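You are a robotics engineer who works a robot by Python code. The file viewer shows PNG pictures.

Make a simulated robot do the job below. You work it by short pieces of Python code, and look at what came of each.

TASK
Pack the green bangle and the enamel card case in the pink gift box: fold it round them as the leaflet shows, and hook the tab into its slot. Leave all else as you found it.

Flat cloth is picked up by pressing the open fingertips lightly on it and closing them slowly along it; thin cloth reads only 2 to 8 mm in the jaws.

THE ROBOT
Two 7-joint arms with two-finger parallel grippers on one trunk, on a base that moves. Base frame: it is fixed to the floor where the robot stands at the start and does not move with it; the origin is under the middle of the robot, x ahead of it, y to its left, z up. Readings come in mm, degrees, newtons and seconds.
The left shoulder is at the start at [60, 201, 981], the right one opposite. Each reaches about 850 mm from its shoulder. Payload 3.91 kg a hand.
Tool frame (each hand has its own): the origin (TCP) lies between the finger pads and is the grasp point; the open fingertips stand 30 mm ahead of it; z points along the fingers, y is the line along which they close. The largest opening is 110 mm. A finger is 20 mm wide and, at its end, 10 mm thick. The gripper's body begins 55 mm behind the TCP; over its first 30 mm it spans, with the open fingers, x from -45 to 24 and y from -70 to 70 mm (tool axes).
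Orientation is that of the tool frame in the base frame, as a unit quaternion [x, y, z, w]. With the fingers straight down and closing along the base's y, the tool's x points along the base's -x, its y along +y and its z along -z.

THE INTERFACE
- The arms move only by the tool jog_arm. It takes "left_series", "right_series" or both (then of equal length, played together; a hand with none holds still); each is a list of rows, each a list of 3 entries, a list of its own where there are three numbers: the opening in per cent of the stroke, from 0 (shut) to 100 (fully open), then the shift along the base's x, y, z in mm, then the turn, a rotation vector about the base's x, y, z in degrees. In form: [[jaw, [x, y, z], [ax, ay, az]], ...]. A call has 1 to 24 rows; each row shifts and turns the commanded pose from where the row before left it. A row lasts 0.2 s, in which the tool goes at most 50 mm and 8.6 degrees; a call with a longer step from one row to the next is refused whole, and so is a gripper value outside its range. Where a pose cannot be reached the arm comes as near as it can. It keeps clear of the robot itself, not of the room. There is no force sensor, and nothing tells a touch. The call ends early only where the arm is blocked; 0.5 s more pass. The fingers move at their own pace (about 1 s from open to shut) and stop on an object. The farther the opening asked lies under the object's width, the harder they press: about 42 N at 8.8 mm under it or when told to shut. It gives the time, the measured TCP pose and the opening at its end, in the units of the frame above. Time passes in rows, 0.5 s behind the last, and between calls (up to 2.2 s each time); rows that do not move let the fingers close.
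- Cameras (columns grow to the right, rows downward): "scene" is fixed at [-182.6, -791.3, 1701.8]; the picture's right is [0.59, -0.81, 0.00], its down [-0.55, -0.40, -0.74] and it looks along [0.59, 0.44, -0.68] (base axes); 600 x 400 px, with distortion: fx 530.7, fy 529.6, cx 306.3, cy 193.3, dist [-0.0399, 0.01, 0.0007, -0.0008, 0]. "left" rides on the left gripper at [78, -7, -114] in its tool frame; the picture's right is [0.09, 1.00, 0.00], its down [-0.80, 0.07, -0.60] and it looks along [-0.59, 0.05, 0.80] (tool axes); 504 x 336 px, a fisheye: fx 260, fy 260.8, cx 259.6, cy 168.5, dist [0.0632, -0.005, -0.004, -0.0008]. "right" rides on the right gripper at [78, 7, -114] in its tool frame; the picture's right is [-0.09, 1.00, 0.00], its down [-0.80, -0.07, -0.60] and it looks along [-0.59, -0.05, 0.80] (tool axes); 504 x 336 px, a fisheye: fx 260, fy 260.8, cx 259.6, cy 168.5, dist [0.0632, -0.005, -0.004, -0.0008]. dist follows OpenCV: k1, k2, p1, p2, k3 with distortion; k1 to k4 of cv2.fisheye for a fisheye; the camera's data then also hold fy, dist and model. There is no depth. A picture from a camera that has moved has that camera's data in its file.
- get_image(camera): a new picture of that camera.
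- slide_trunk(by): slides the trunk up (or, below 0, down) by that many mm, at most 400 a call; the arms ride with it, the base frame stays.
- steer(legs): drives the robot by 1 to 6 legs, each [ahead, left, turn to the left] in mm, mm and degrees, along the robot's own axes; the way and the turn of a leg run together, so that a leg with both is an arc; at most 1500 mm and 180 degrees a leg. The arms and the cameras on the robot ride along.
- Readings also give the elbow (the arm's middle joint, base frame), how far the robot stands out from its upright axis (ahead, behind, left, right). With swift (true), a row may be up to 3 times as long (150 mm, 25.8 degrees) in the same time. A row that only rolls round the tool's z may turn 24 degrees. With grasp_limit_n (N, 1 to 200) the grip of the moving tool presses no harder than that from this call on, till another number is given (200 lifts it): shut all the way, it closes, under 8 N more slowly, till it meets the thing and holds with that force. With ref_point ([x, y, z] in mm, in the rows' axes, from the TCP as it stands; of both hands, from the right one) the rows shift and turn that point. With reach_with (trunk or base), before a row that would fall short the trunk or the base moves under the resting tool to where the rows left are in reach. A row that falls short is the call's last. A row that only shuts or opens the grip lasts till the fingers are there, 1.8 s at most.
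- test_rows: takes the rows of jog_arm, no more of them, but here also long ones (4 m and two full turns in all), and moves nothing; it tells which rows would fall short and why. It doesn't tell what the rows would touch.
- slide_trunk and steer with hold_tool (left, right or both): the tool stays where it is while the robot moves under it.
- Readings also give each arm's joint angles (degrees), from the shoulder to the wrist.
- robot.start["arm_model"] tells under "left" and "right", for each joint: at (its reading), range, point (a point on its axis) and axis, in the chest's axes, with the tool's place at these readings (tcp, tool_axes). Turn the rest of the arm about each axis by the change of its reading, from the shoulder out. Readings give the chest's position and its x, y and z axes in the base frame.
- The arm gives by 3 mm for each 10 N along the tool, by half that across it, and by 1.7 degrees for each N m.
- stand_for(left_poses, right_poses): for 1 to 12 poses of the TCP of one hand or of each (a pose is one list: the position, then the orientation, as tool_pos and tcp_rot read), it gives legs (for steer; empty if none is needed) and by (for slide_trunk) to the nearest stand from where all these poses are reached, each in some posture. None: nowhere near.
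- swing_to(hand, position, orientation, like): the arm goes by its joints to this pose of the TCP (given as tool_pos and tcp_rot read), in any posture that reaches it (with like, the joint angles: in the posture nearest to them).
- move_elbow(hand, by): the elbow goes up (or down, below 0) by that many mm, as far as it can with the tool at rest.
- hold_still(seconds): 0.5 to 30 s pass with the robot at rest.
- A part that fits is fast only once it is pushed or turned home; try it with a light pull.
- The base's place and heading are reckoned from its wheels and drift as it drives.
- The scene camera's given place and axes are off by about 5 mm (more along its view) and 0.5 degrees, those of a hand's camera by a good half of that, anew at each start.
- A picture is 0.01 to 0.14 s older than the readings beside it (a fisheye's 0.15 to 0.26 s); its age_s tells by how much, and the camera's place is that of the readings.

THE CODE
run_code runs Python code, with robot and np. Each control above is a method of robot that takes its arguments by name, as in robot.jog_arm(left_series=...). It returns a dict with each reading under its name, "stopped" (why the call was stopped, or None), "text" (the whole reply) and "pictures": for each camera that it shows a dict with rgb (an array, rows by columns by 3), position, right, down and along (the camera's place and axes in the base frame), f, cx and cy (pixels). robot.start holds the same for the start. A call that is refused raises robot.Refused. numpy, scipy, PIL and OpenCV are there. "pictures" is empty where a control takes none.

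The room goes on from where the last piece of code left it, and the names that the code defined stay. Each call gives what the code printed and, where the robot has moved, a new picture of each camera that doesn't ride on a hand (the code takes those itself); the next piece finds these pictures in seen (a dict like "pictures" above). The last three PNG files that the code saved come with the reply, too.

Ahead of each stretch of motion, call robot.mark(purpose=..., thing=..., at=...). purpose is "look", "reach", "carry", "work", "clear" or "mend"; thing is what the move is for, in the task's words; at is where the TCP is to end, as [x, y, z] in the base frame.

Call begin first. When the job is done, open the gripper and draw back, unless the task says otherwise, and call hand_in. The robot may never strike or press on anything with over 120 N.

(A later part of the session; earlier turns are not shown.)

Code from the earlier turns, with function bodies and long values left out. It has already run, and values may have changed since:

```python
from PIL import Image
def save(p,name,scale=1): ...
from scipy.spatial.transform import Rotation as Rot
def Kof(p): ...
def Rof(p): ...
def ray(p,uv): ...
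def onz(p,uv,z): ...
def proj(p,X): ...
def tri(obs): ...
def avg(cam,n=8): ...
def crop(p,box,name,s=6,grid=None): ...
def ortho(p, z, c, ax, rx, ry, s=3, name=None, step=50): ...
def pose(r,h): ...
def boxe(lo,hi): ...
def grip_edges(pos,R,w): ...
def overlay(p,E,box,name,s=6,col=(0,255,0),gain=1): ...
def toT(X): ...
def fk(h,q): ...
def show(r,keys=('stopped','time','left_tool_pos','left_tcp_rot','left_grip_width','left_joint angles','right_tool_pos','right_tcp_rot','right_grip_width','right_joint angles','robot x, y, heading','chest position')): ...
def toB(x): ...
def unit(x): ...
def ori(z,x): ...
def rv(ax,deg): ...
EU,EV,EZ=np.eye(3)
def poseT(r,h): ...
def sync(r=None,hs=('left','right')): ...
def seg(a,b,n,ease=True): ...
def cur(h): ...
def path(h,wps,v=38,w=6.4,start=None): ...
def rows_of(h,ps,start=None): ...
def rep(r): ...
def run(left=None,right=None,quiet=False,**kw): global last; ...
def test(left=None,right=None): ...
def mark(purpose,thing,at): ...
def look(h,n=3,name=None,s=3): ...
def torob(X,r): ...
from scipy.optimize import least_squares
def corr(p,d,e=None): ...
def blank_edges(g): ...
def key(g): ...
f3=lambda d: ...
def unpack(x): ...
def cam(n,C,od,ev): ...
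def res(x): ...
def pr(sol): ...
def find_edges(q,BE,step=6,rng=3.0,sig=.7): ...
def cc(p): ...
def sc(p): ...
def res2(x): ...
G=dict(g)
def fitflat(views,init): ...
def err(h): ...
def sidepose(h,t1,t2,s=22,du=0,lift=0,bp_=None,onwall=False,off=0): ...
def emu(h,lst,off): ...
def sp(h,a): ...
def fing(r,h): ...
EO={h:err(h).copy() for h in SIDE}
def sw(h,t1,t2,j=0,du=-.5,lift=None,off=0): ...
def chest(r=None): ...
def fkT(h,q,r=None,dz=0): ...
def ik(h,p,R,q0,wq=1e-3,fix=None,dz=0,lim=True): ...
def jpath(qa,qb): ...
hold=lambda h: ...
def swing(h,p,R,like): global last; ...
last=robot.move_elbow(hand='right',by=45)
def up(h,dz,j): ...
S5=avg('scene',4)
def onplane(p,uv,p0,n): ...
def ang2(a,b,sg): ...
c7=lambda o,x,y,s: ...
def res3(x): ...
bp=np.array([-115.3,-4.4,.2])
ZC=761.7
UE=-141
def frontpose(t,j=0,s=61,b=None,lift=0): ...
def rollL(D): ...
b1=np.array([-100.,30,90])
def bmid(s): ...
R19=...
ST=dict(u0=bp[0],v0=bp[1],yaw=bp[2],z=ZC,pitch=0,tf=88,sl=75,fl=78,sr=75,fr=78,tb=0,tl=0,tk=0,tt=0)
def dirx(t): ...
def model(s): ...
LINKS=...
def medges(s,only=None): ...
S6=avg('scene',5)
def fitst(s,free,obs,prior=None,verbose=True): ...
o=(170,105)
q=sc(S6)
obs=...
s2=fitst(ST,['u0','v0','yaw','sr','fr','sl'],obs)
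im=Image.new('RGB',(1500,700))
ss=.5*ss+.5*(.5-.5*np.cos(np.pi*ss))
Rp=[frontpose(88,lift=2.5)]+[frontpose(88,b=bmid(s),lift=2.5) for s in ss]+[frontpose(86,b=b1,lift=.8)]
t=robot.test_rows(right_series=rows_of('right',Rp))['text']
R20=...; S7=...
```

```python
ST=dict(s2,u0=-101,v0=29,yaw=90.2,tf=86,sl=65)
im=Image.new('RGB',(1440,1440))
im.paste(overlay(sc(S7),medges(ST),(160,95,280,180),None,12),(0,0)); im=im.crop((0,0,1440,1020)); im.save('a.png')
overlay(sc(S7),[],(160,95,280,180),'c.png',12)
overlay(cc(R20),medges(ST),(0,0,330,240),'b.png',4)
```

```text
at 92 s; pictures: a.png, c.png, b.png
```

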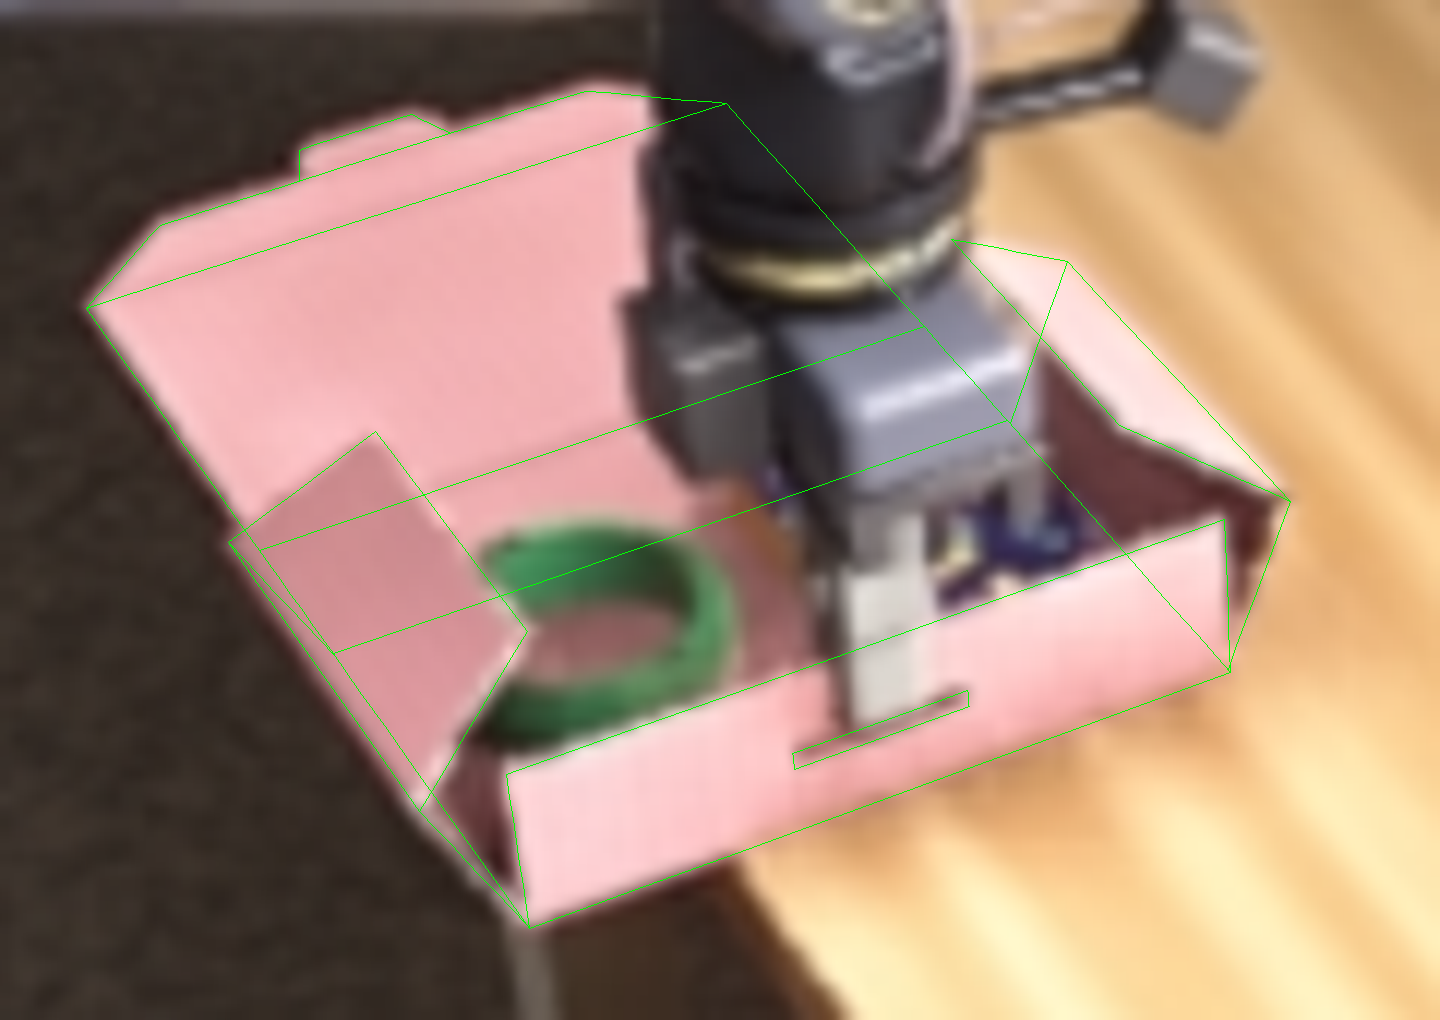

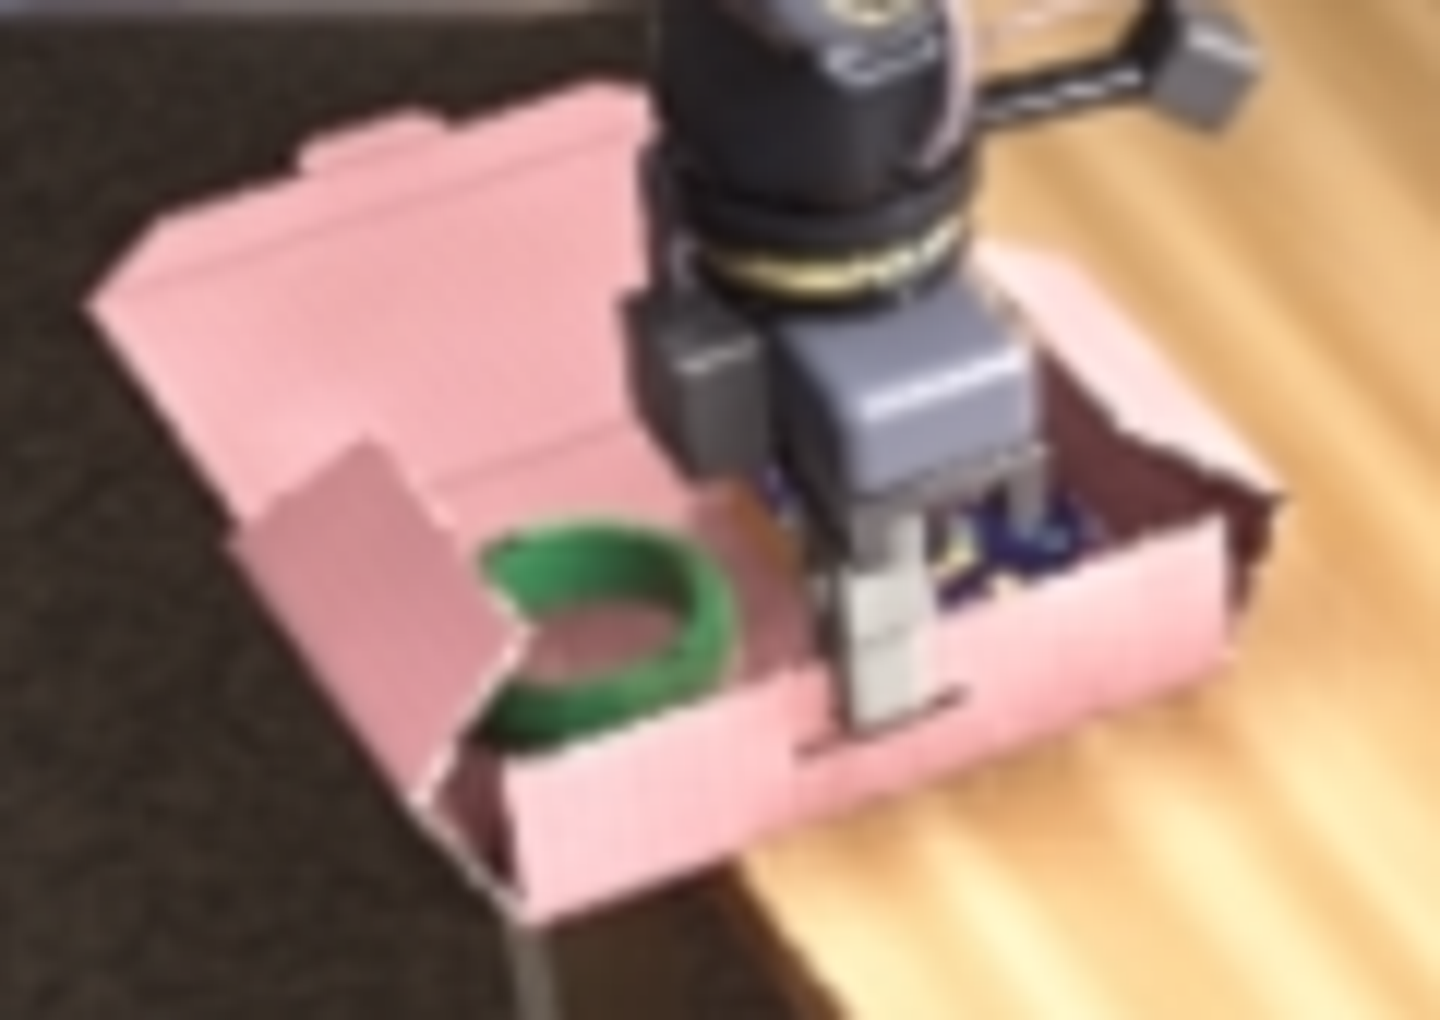

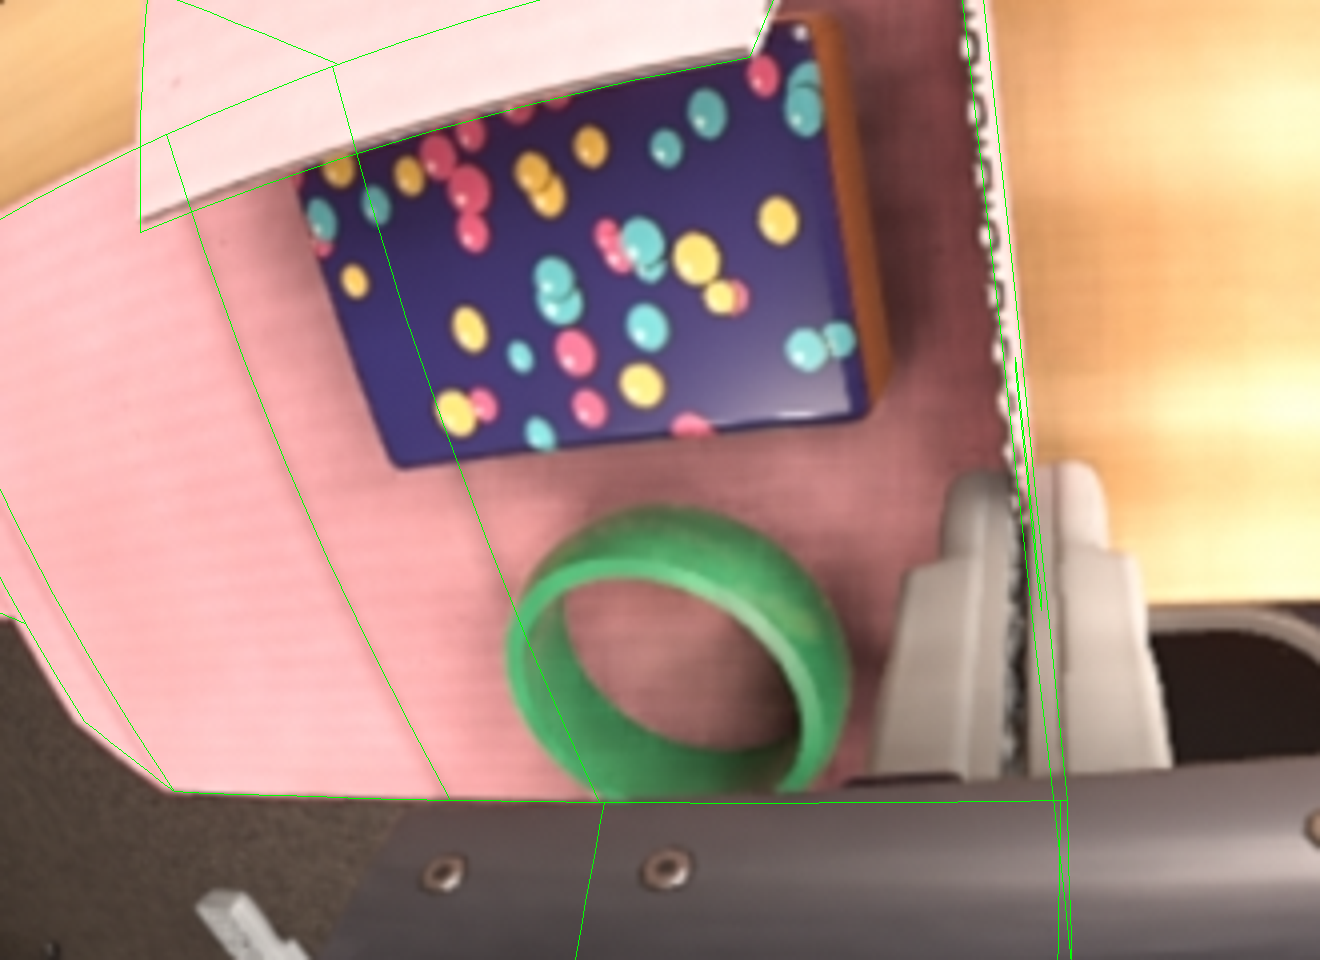

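```python
ST.update(u0=-101,v0=29.5,sl=64,sr=64)
zr=unit([.40,.33,-.855]); yr=unit([zr[2],0,-zr[0]]); RS=np.c_[np.cross(yr,zr),yr,zr]
if RS[1,0]>0: RS=np.c_[-RS[:,0],-RS[:,1],zr]
nrm=unit([zr[2],0,-zr[0]])  # finger face toward the robot
EO['right']=np.array([-2,.8,.5]); EO['left']=np.array([-.7,.3,.3])
def farpush(t,gap=0):
    e=np.array([ST['u0']+G['a']+(G['hs']+.5)*np.cos(np.radians(t))+.6,36,ZC+(G['hs']+.5)*np.sin(np.radians(t))])
    tip=e-nrm*(10+gap)+zr*11
    return (tip-30*zr-EO['right'],RS,0)
def nearpush(t,gap=0):
    h=43; a=np.radians(t)
    u=-G['hs']*np.cos(a) if t<90 else (h-9.5)*np.tan(a-np.pi/2)
    return (np.array([ST['u0']-G['a']-.7+u-gap-30,36,ZC+h])-EO['left'],rollL(0),0)
pR,RR,_=cur('right')
Rmid=Rot.from_rotvec(.6*Rot.from_matrix(RS@RR.T).as_rotvec()).as_matrix()@RR
Rp=[(pR,RR,10)]+path('right',[(pR+[0,-1,32],RR,10,2),((-25,-5,872),Rmid,0,8),(farpush(64,14)[0]+[0,0,22],RS,0,5),farpush(64,8)+(2,)],start=(pR,RR,10))
Lp=path('left',[(nearpush(64,14)[0],rollL(0),0,12)]); Lp=[cur('left')]*(len(Rp)-len(Lp))+Lp
print(len(Rp),RS.round(2),farpush(64,8)[0],nearpush(64,14)[0])
t=robot.test_rows(left_series=rows_of('left',Lp+[nearpush(90),nearpush(116)]),right_series=rows_of('right',Rp+[farpush(90),farpush(116)]))['text']; print(t)
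if 'every row' in t:
    mark('reach','pink gift box',Rp[-1][0]); run(Lp,Rp)
    print(toT(last['left_elbow']),toT(last['right_elbow']))
    R21=look('right',3,'r.png',2); L17=look('left',3,'l.png',2); S8=avg('scene',5); overlay(sc(S8),medges(ST),(160,95,300,190),'a.png',10)
```

```text
20 [[ 0.14 -0.91  0.4 ]
 [-0.94  0.    0.33]
 [-0.3  -0.42 -0.86]] [ 22.20240244  28.92976486 827.62337782] [-256.67952033   35.7         804.4       ]
every row is in reach
left T [-257.6   34.4  804.2] err [-0.9 -1.3 -0.2] [-0.   0.1  0.3] w 0.0 q [38.6, 110.7, 48.5, 124.1, -39.1, -100.2, -1.4]
right T [ 20.5  29.8 828.6] err [-1.7  0.8  1. ] [-0.   0.1 -0.1] w 0.1 q [-24.3, 77.4, -29.4, 37.1, 28.7, 46.6, -91.6]
t 97.3 chest [-713.7   -4.9  977.9]
[[-408.4229966   339.50545775  798.        ]] [[-354.98101742 -103.74973382 1094.2       ]]
at 97 s; pictures: scene, r.png, l.png, a.png
```

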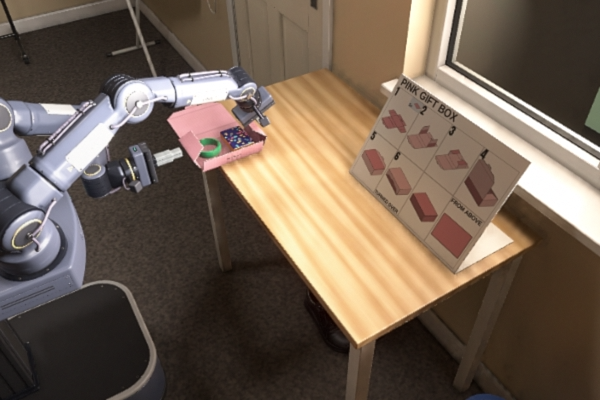

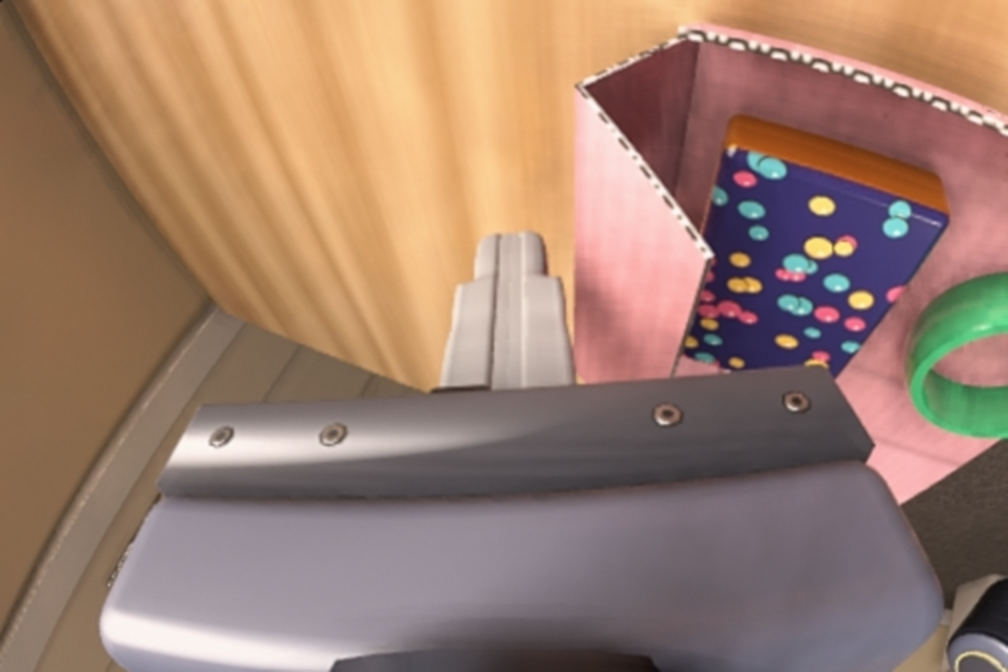

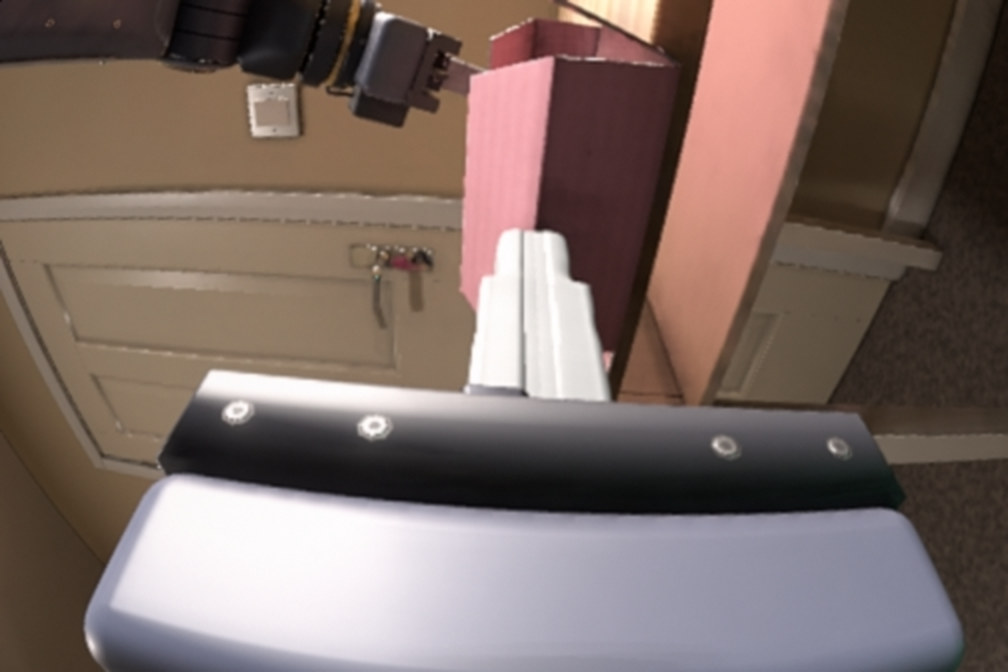

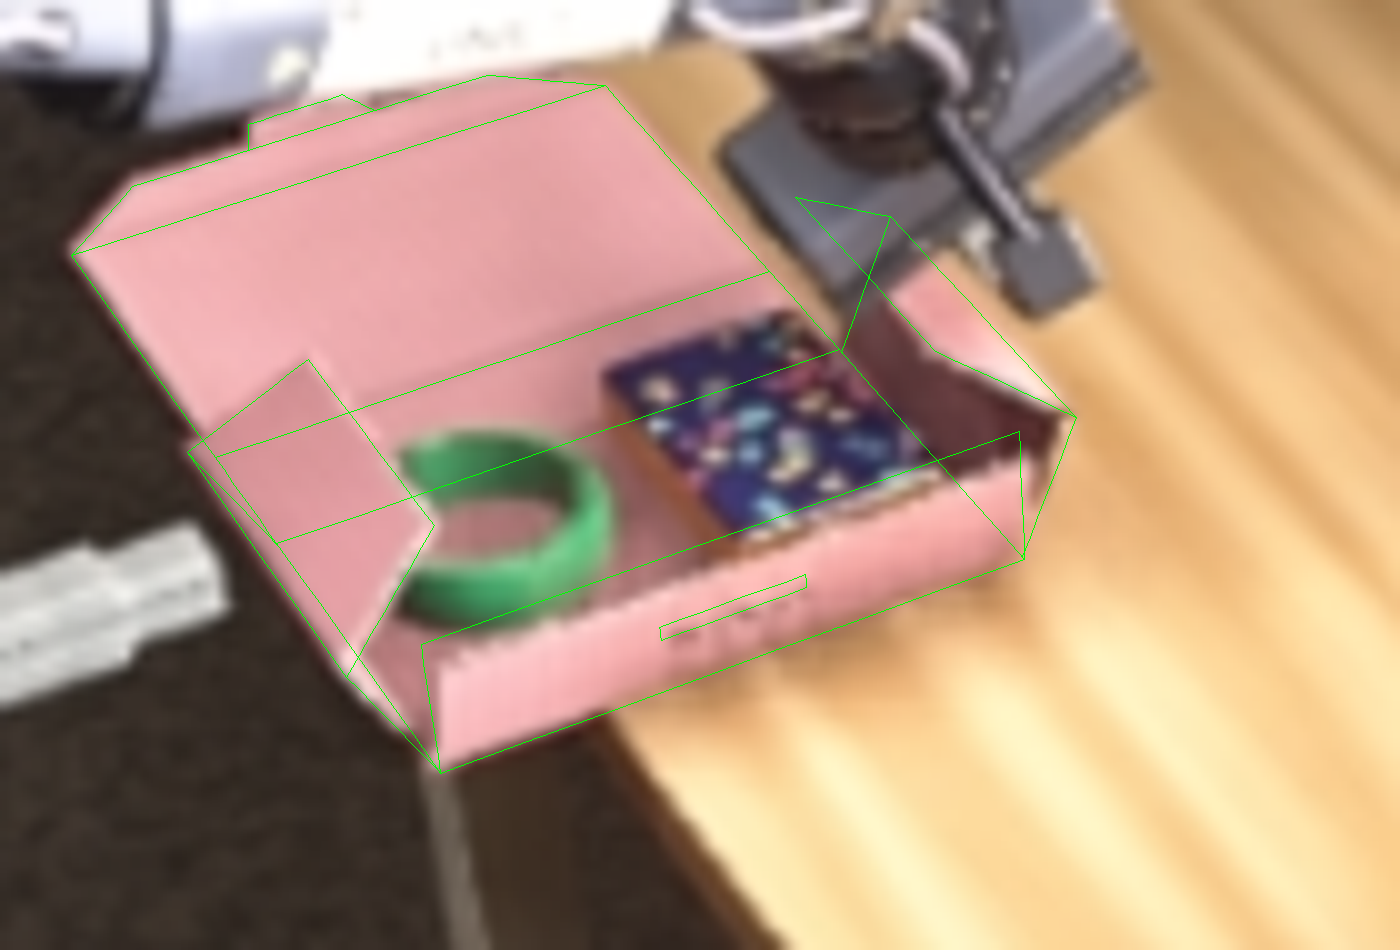

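```python
h2=lambda x,y:np.array([x/2-.25,y/2-.25])
q=sc(S8); o=(160,95)
obs=[(cc(R21),'stfR',h2(579,87),1),(cc(R21),'sffR',h2(711,257),1),(cc(R21),'ftR',h2(682,32),1.5),(cc(L17),'stfL',h2(554,57),1),(cc(L17),'sbfL',h2(679,65),1),(cc(L17),'sffL',h2(470,73),1),(cc(L17),'sfbL',h2(460,290),1.5),
 (q,'ftL',c7(o,440,668,10),.8),(q,'ftR',c7(o,1030,457,10),.8),(q,'bfL',c7(o,441,770,10),.8),(q,'lL',c7(o,70,252,10),.8)]
ST=fitst(ST,['u0','v0','yaw','sr','fr','sl','fl','tf'],obs)
overlay(cc(R21),medges(ST)+fing(last,'right'),(200,0,504,260),'b.png',4)
overlay(cc(L17),medges(ST)+fing(last,'left'),(180,0,400,220),'c.png',4)
```

```text
{'u0': (-102.4, 0.5), 'v0': (32.3, 0.3), 'yaw': (89.7, 0.2), 'sr': (63.0, 0.8), 'fr': (80.1, 1.3), 'sl': (64.7, 1.2), 'fl': (80.0, 1.2), 'tf': (70.6, 0.8)} res [-1.1 -0.9  0.5  1.  -0.4 -0.   0.  -1.3 -0.1  0.2 -0.   1.1  0.1  0.1 -1.5  0.5  0.1  0.4 -1.5 -0.2 -0.1 -0.3]
at 97 s; pictures: b.png, c.png
```

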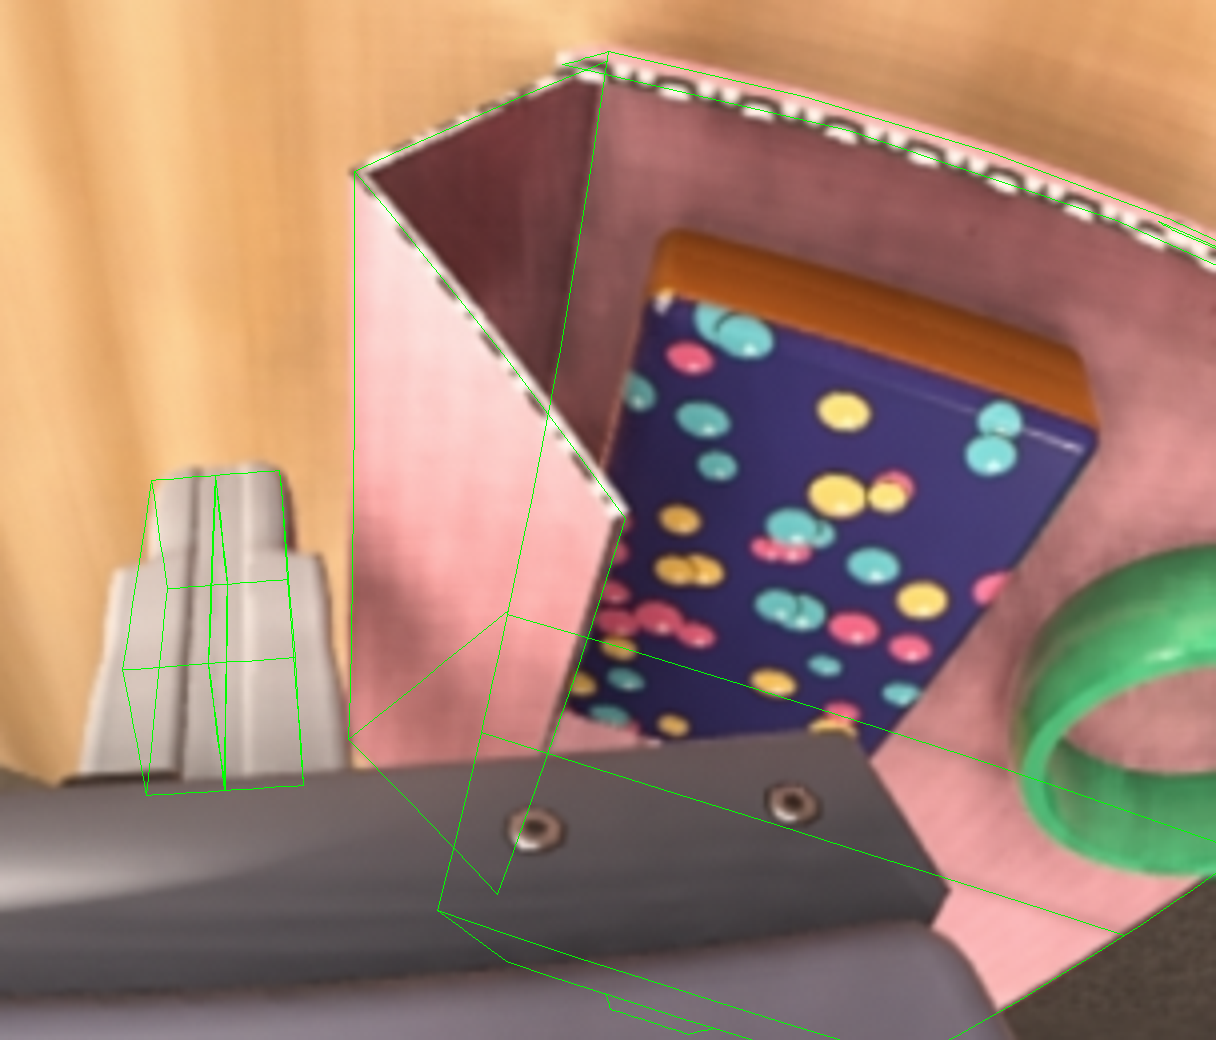

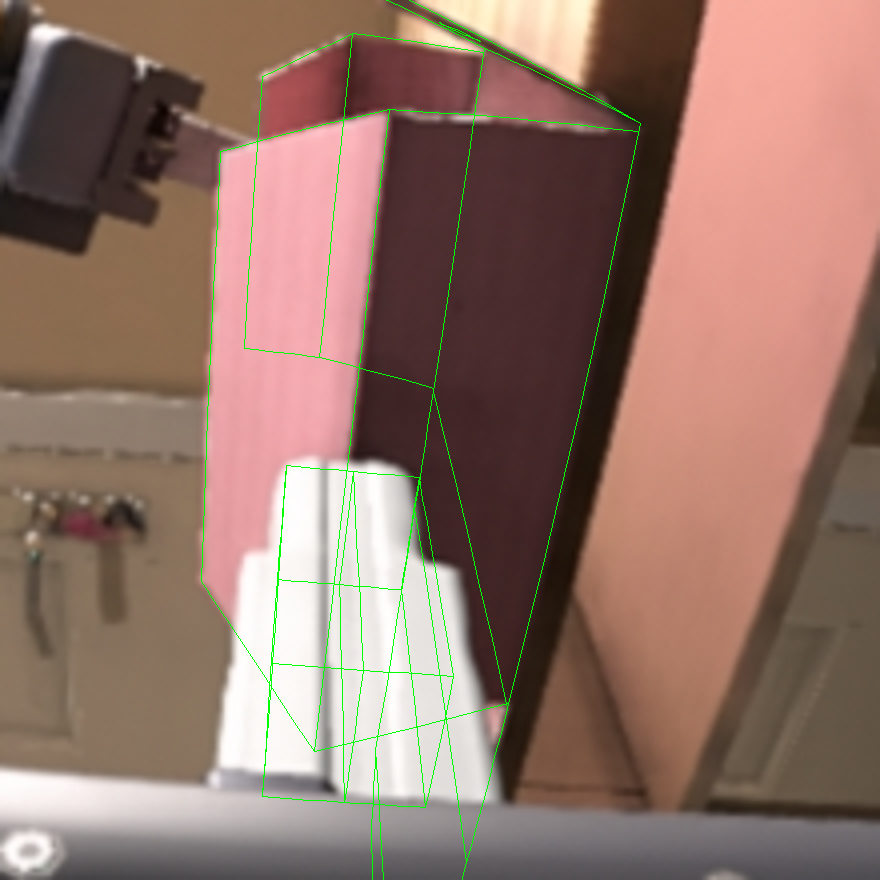

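```python
EO['left']=np.array([-.8,-.5,0])
ts=[66,78,90,102,113,120,122,122,112,98]
Lp=[nearpush(t) for t in ts]+[nearpush(85,4),nearpush(80,12)]
Rp=[farpush(t) for t in ts]+[farpush(85,4),farpush(80,12)]
mark('work','pink gift box',farpush(122)[0])
run(Lp[:8],Rp[:8])
R22=look('right',3,'a.png',2); L18=look('left',3,'b.png',2)
s3=dict(ST,sl=122,sr=122)
overlay(cc(R22),medges(s3),(200,0,504,260),'a.png',3); overlay(cc(L18),medges(s3),(180,0,400,220),'b.png',4)
```

```text
left T [-202.2   35.6  805.2] err [ 0.3 -0.9  0.5] [0.  0.1 0.1] w 0.0 q [35.7, 104.9, 52.0, 116.8, -31.6, -93.4, 4.5]
right T [-32.9  29.2 823.5] err [-0.6  0.2  1.7] [ 0.  -0.1  0.1] w 0.1 q [-30.2, 68.3, -28.4, 59.6, 31.8, 35.0, -97.6]
t 99.0 chest [-713.8   -6.3  977.2]
at 99 s; pictures: scene, a.png, b.png
```

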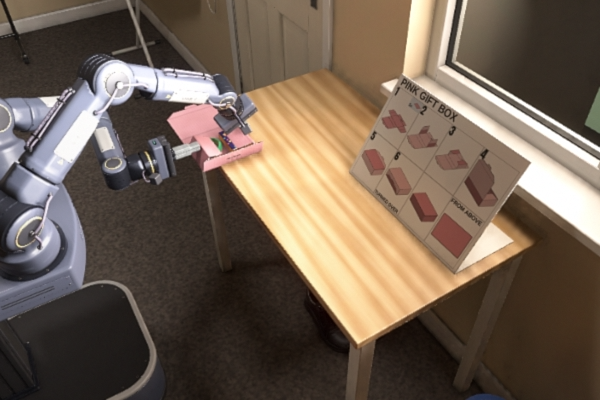

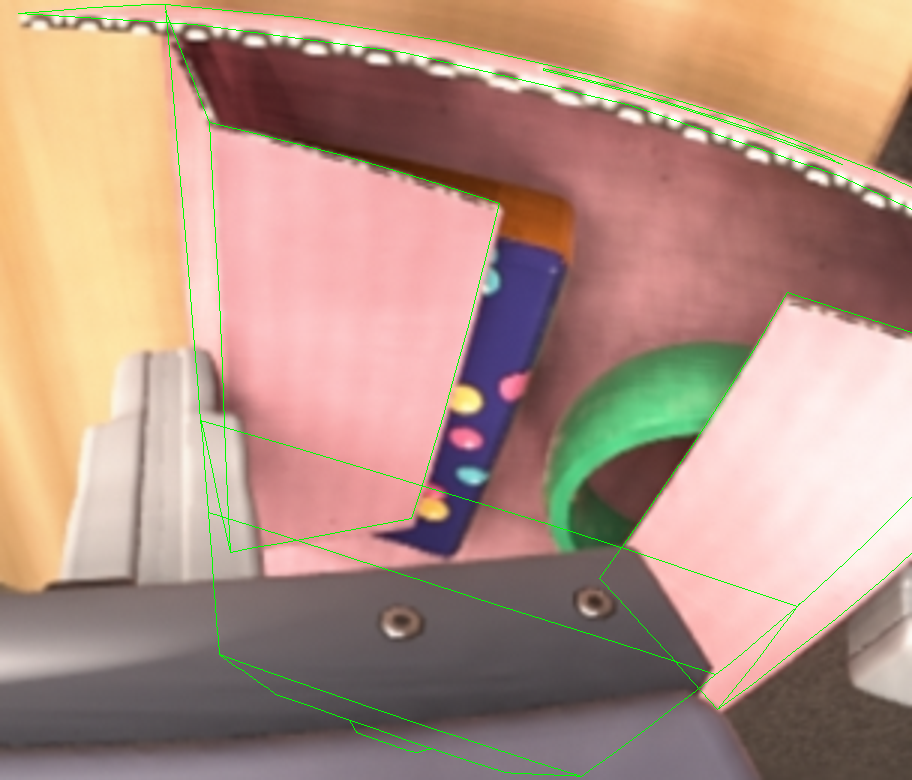

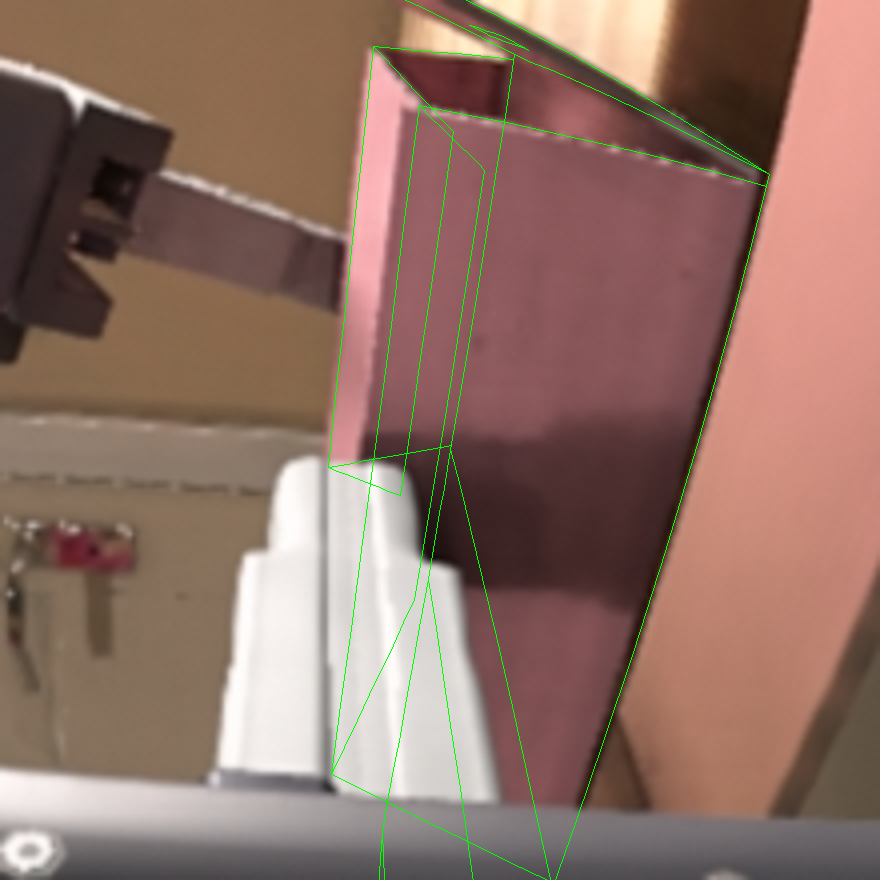

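```python
SF=22.5
def lidpose(tb,tl,tk,j=0,du=0,s=None,ds=0,dn=0,st=None):
    st=st or ST; R=rv(EZ,st['yaw']); D=tb+tl+tk
    p=G['b']*EU+G['hb']*dirx(tb)+G['ll']*dirx(tb+tl)+((SF if s is None else s)+ds)*dirx(D)+dn*dirx(D+90)+(75-du)*EV
    return (np.array([st['u0'],st['v0'],ZC])+R@p-EO['left'],R@ori(-EV,-dirx(D)),j)
HR=ori(EV,-EZ)
Lp=[nearpush(t) for t in (112,98)]+[nearpush(85,4),nearpush(80,18)]
Lp+=path('left',[(Lp[-1][0]+[-6,60,-5],None,10,2),lidpose(0,0,0,22,du=-50)+(7,)],start=Lp[-1])
Rp=[farpush(t) for t in (112,98)]+[farpush(85,4),farpush(80,10)]
Rp+=path('right',[(Rp[-1][0]+[0,-8,45],None,0,2),((-100,-105,893),HR,0,12)],start=Rp[-1])
Lp+=[Lp[-1]]*(len(Rp)-len(Lp)); print(len(Lp))
t=robot.test_rows(left_series=rows_of('left',Lp),right_series=rows_of('right',Rp))['text']; print(t)
if 'every row' in t:
    mark('reach','pink gift box',Lp[-1][0]); run(Lp,Rp)
    print(toT(last['left_elbow']),toT(last['right_elbow']))
    R23=look('right',3,'r.png',2); L19=look('left',3,'l.png',2); S9=avg('scene',5); overlay(sc(S9),medges(dict(ST,sl=85,sr=85)),(160,95,300,190),'a.png',10)
    seq=[(0,0,0),(30,0,0),(60,3,0),(85,8,0),(85,12,45),(85,12,90),(85,12,128),(88,32,105),(89,55,80),(89.5,79,54)]
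    test([lidpose(*a) for a in seq])
```

```text
18
every row is in reach
left T [-225.8  287.8  761.5] err [-0.5 -2.5 -0.2] [ 0.1  0.3 -0.1] w 24.2 q [70.1, 76.0, 35.3, 120.2, -50.7, -68.5, 39.8]
right T [-101.1 -103.3  891.4] err [-1.1  1.7 -1.6] [-0.2 -0.1 -0.2] w 0.1 q [15.9, 66.7, 6.7, 58.3, 61.1, 85.4, -125.7]
t 103.7 chest [-714.    -5.8  977.5]
[[-546.06446807  512.25760776  951.3       ]] [[-357.7311463  -332.72686541 1073.3       ]]
every row is in reach
at 104 s; pictures: scene, r.png, l.png, a.png
```

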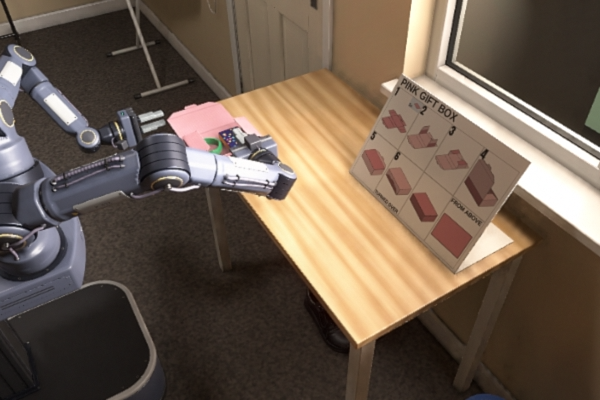

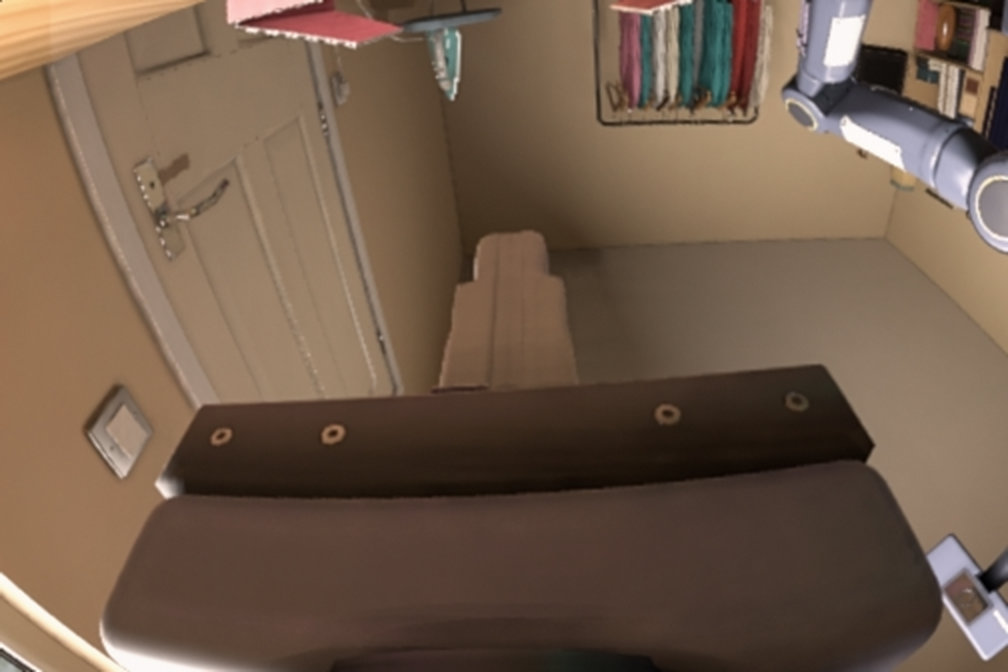

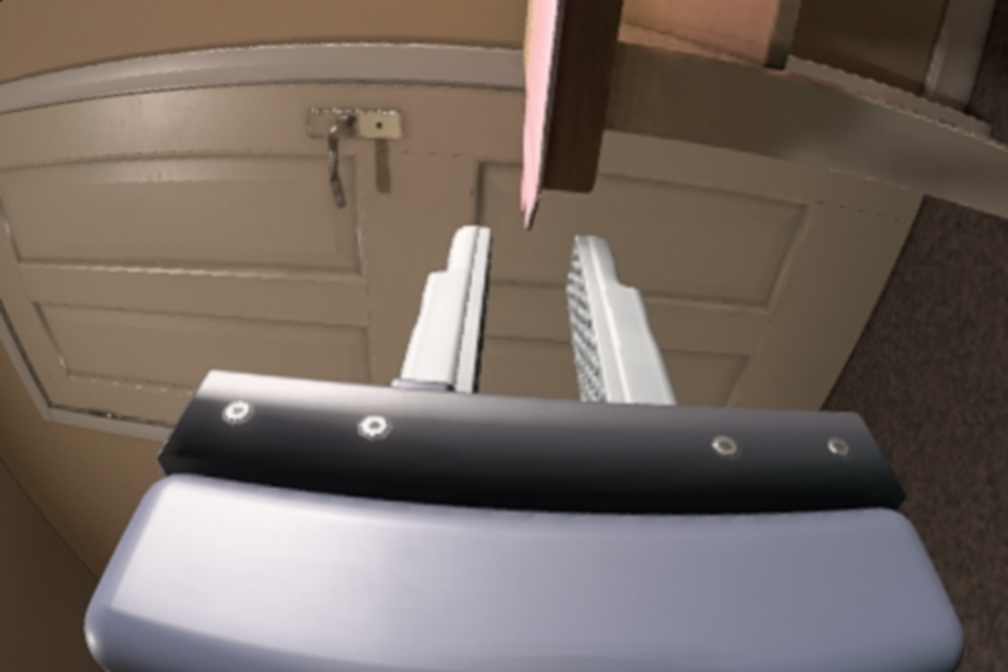

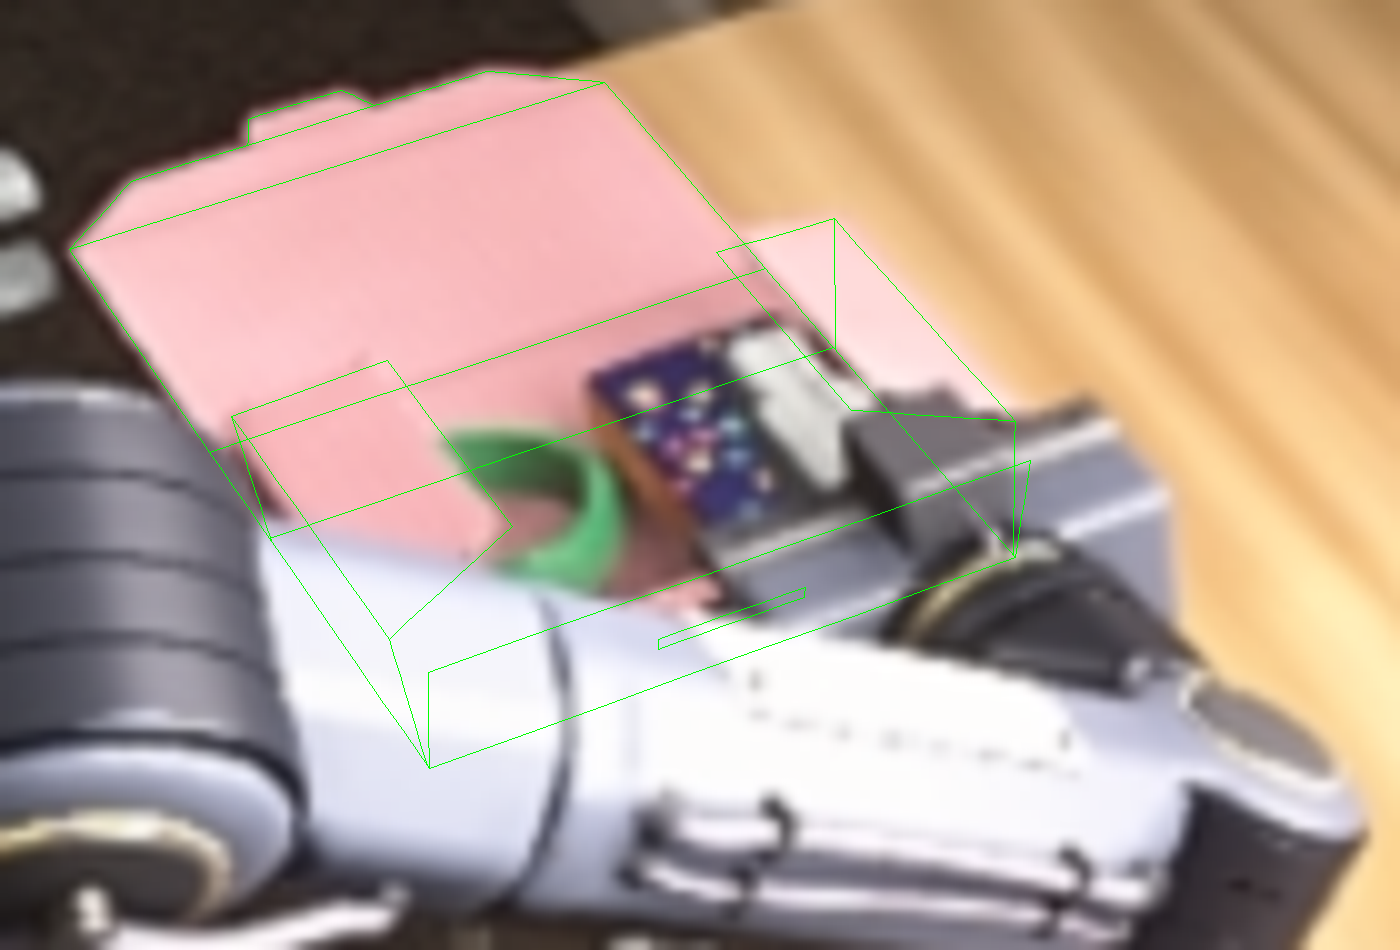

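```python
obs=[(cc(R23),'sffR',h2(400,29),1.5),(cc(R23),'sffL',h2(612,6),1.5),(cc(R23),'stfR',h2(228,25),2)]
s3=fitst(dict(ST,sl=80,sr=80),['sr','sl'],obs); ST=s3
overlay(cc(L19),medges(ST,lambda a,b:a[0] in 'klt')+fing(last,'left')+[(toB((UE,200,761)),toB((UE,279.4,761))),(toB((UE,279.4,761)),toB((UE,279.4,740)))],(225,60,315,150),'a.png',12)
overlay(cc(L19),[],(225,60,315,150),'b.png',12)
K=model(ST); print({k:proj(cc(L19),[toB(K[k])])[0].round(1) for k in ('lL','tL','ttL','tR')})
```

```text
{'sr': (90.0, 0.9), 'sl': (91.4, 0.9)} res [-7.7 -3.3  3.3 -4.   5.7  0.1]
{'lL': array([266.2,  96.7]), 'tL': array([261.7, 115.4]), 'ttL': array([260. , 108.8]), 'tR': array([261.1,  71.1])}
at 104 s; pictures: a.png, b.png
```

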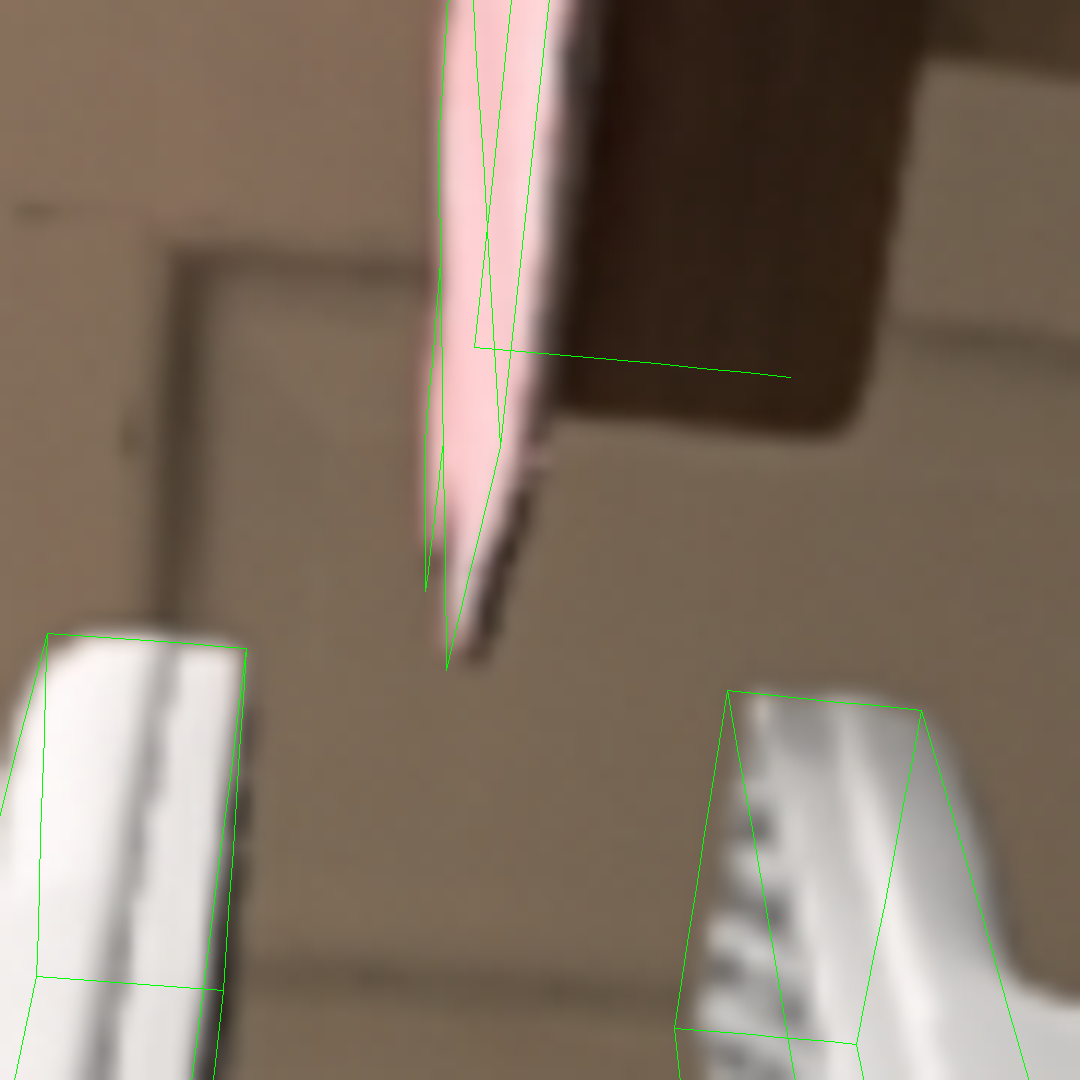

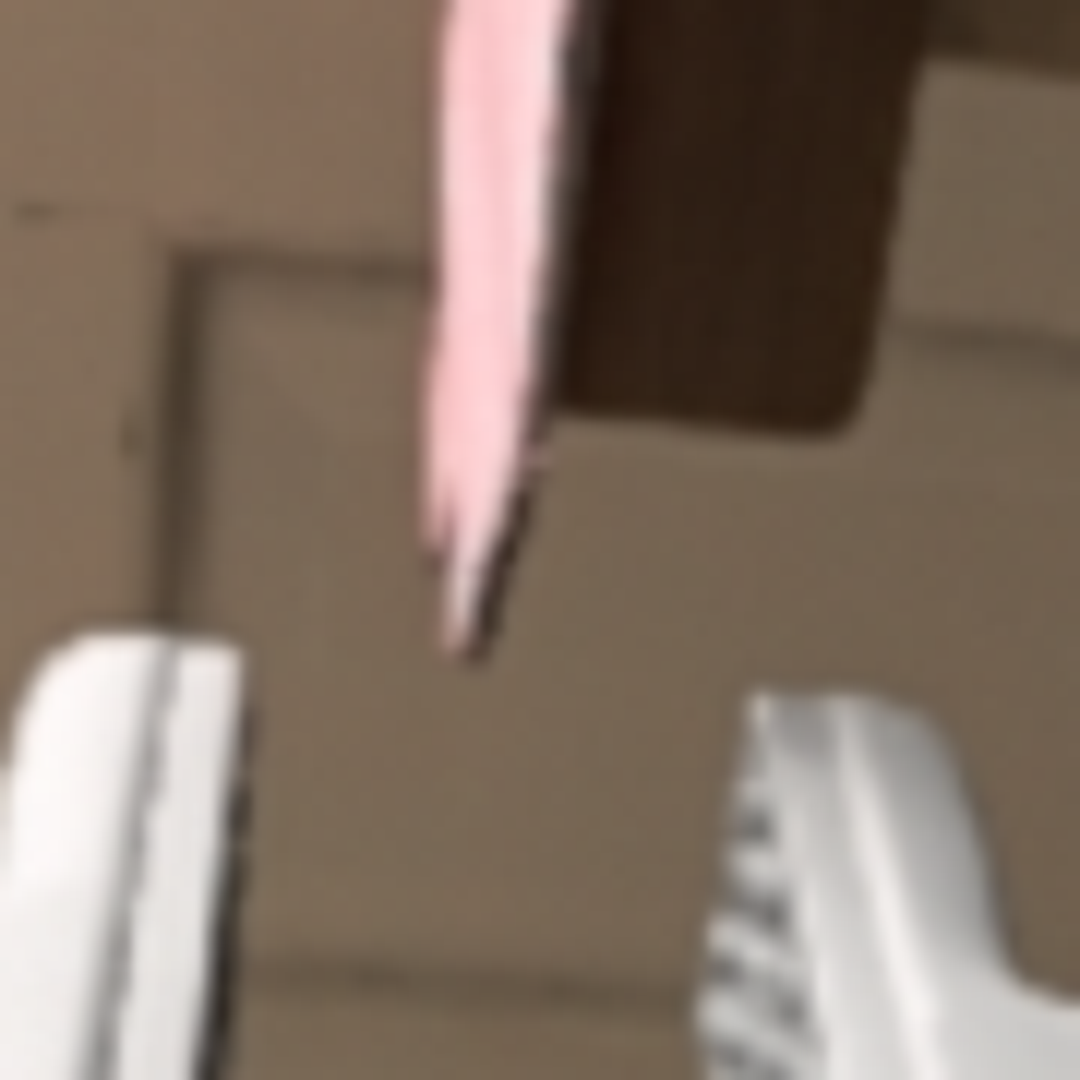

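```python
obs=[(cc(R23),'sfbR',h2(400,29),1.5),(cc(R23),'sffR',h2(355,46),1.5),(cc(R23),'sfbL',h2(612,6),1.5),(cc(R23),'sffL',h2(645,14),1.5),(cc(R23),'stfR',h2(228,25),2)]
ST=fitst(dict(ST,sl=80,sr=80),['sr','sl','fr','fl'],obs,prior=dict(fr=3,fl=3))
EO['left']=np.array([-.5,-1.2,.3])
mark('reach','pink gift box',lidpose(0,0,0)[0])
run(path('left',[lidpose(0,0,0,12)+(4,)])+[lidpose(0,0,0,0)],None,grasp_limit_n=20)
seq=[(t,4*min(1,t/30),0) for t in [2,6]+list(np.linspace(12,78,10))+[83,85]]
Lp=[lidpose(*a) for a in seq]
if last['left_grip_width']<3:
    mark('work','pink gift box',Lp[-1][0]); run(Lp,None)
    print(toT(last['left_elbow']))
    R24=look('right',3,'r.png',2); L20=look('left',3,'l.png',2); S10=avg('scene',5); ST.update(tb=85,tl=4); overlay(sc(S10),medges(ST),(150,50,300,190),'a.png',8)
```

```text
{'sr': (79.5, 1.0), 'sl': (81.9, 1.1), 'fr': (78.8, 1.5), 'fl': (79.4, 1.6)} res [ 0.1  0.1 -0.7 -0.4 -1.   0.4  0.8 -0.4  0.7  0.9]
left T [-175.7  290.6  761.8] err [-0.1 -0.1  0.4] [0.3 0.1 0. ] w 1.0 q [64.8, 76.7, 38.3, 112.7, -46.2, -64.5, 41.2]
right T [-100.8 -103.4  891.5] err [-0.8  1.6 -1.5] [-0.1 -0.2 -0.4] w 0.1 q [15.9, 66.7, 6.7, 58.3, 61.1, 85.4, -125.7]
t 106.5 chest [-713.8   -5.9  977.5]
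left T [-176.4  100.   956.1] err [ 0.2 -1.8 -0.8] [-0.   0.2  0.1] w 1.1 q [13.5, 48.0, 35.5, 127.3, 10.7, -84.7, -46.1]
right T [-101.4 -104.6  892.2] err [-1.4  0.4 -0.8] [-0.1 -0.1 -0.2] w 0.1 q [15.9, 66.6, 6.7, 58.4, 61.1, 85.4, -125.8]
t 110.2 chest [-714.6   -6.1  977.6]
[[-410.4963272   328.52222962 1168.7       ]]
at 110 s; pictures: scene, r.png, l.png, a.png
```

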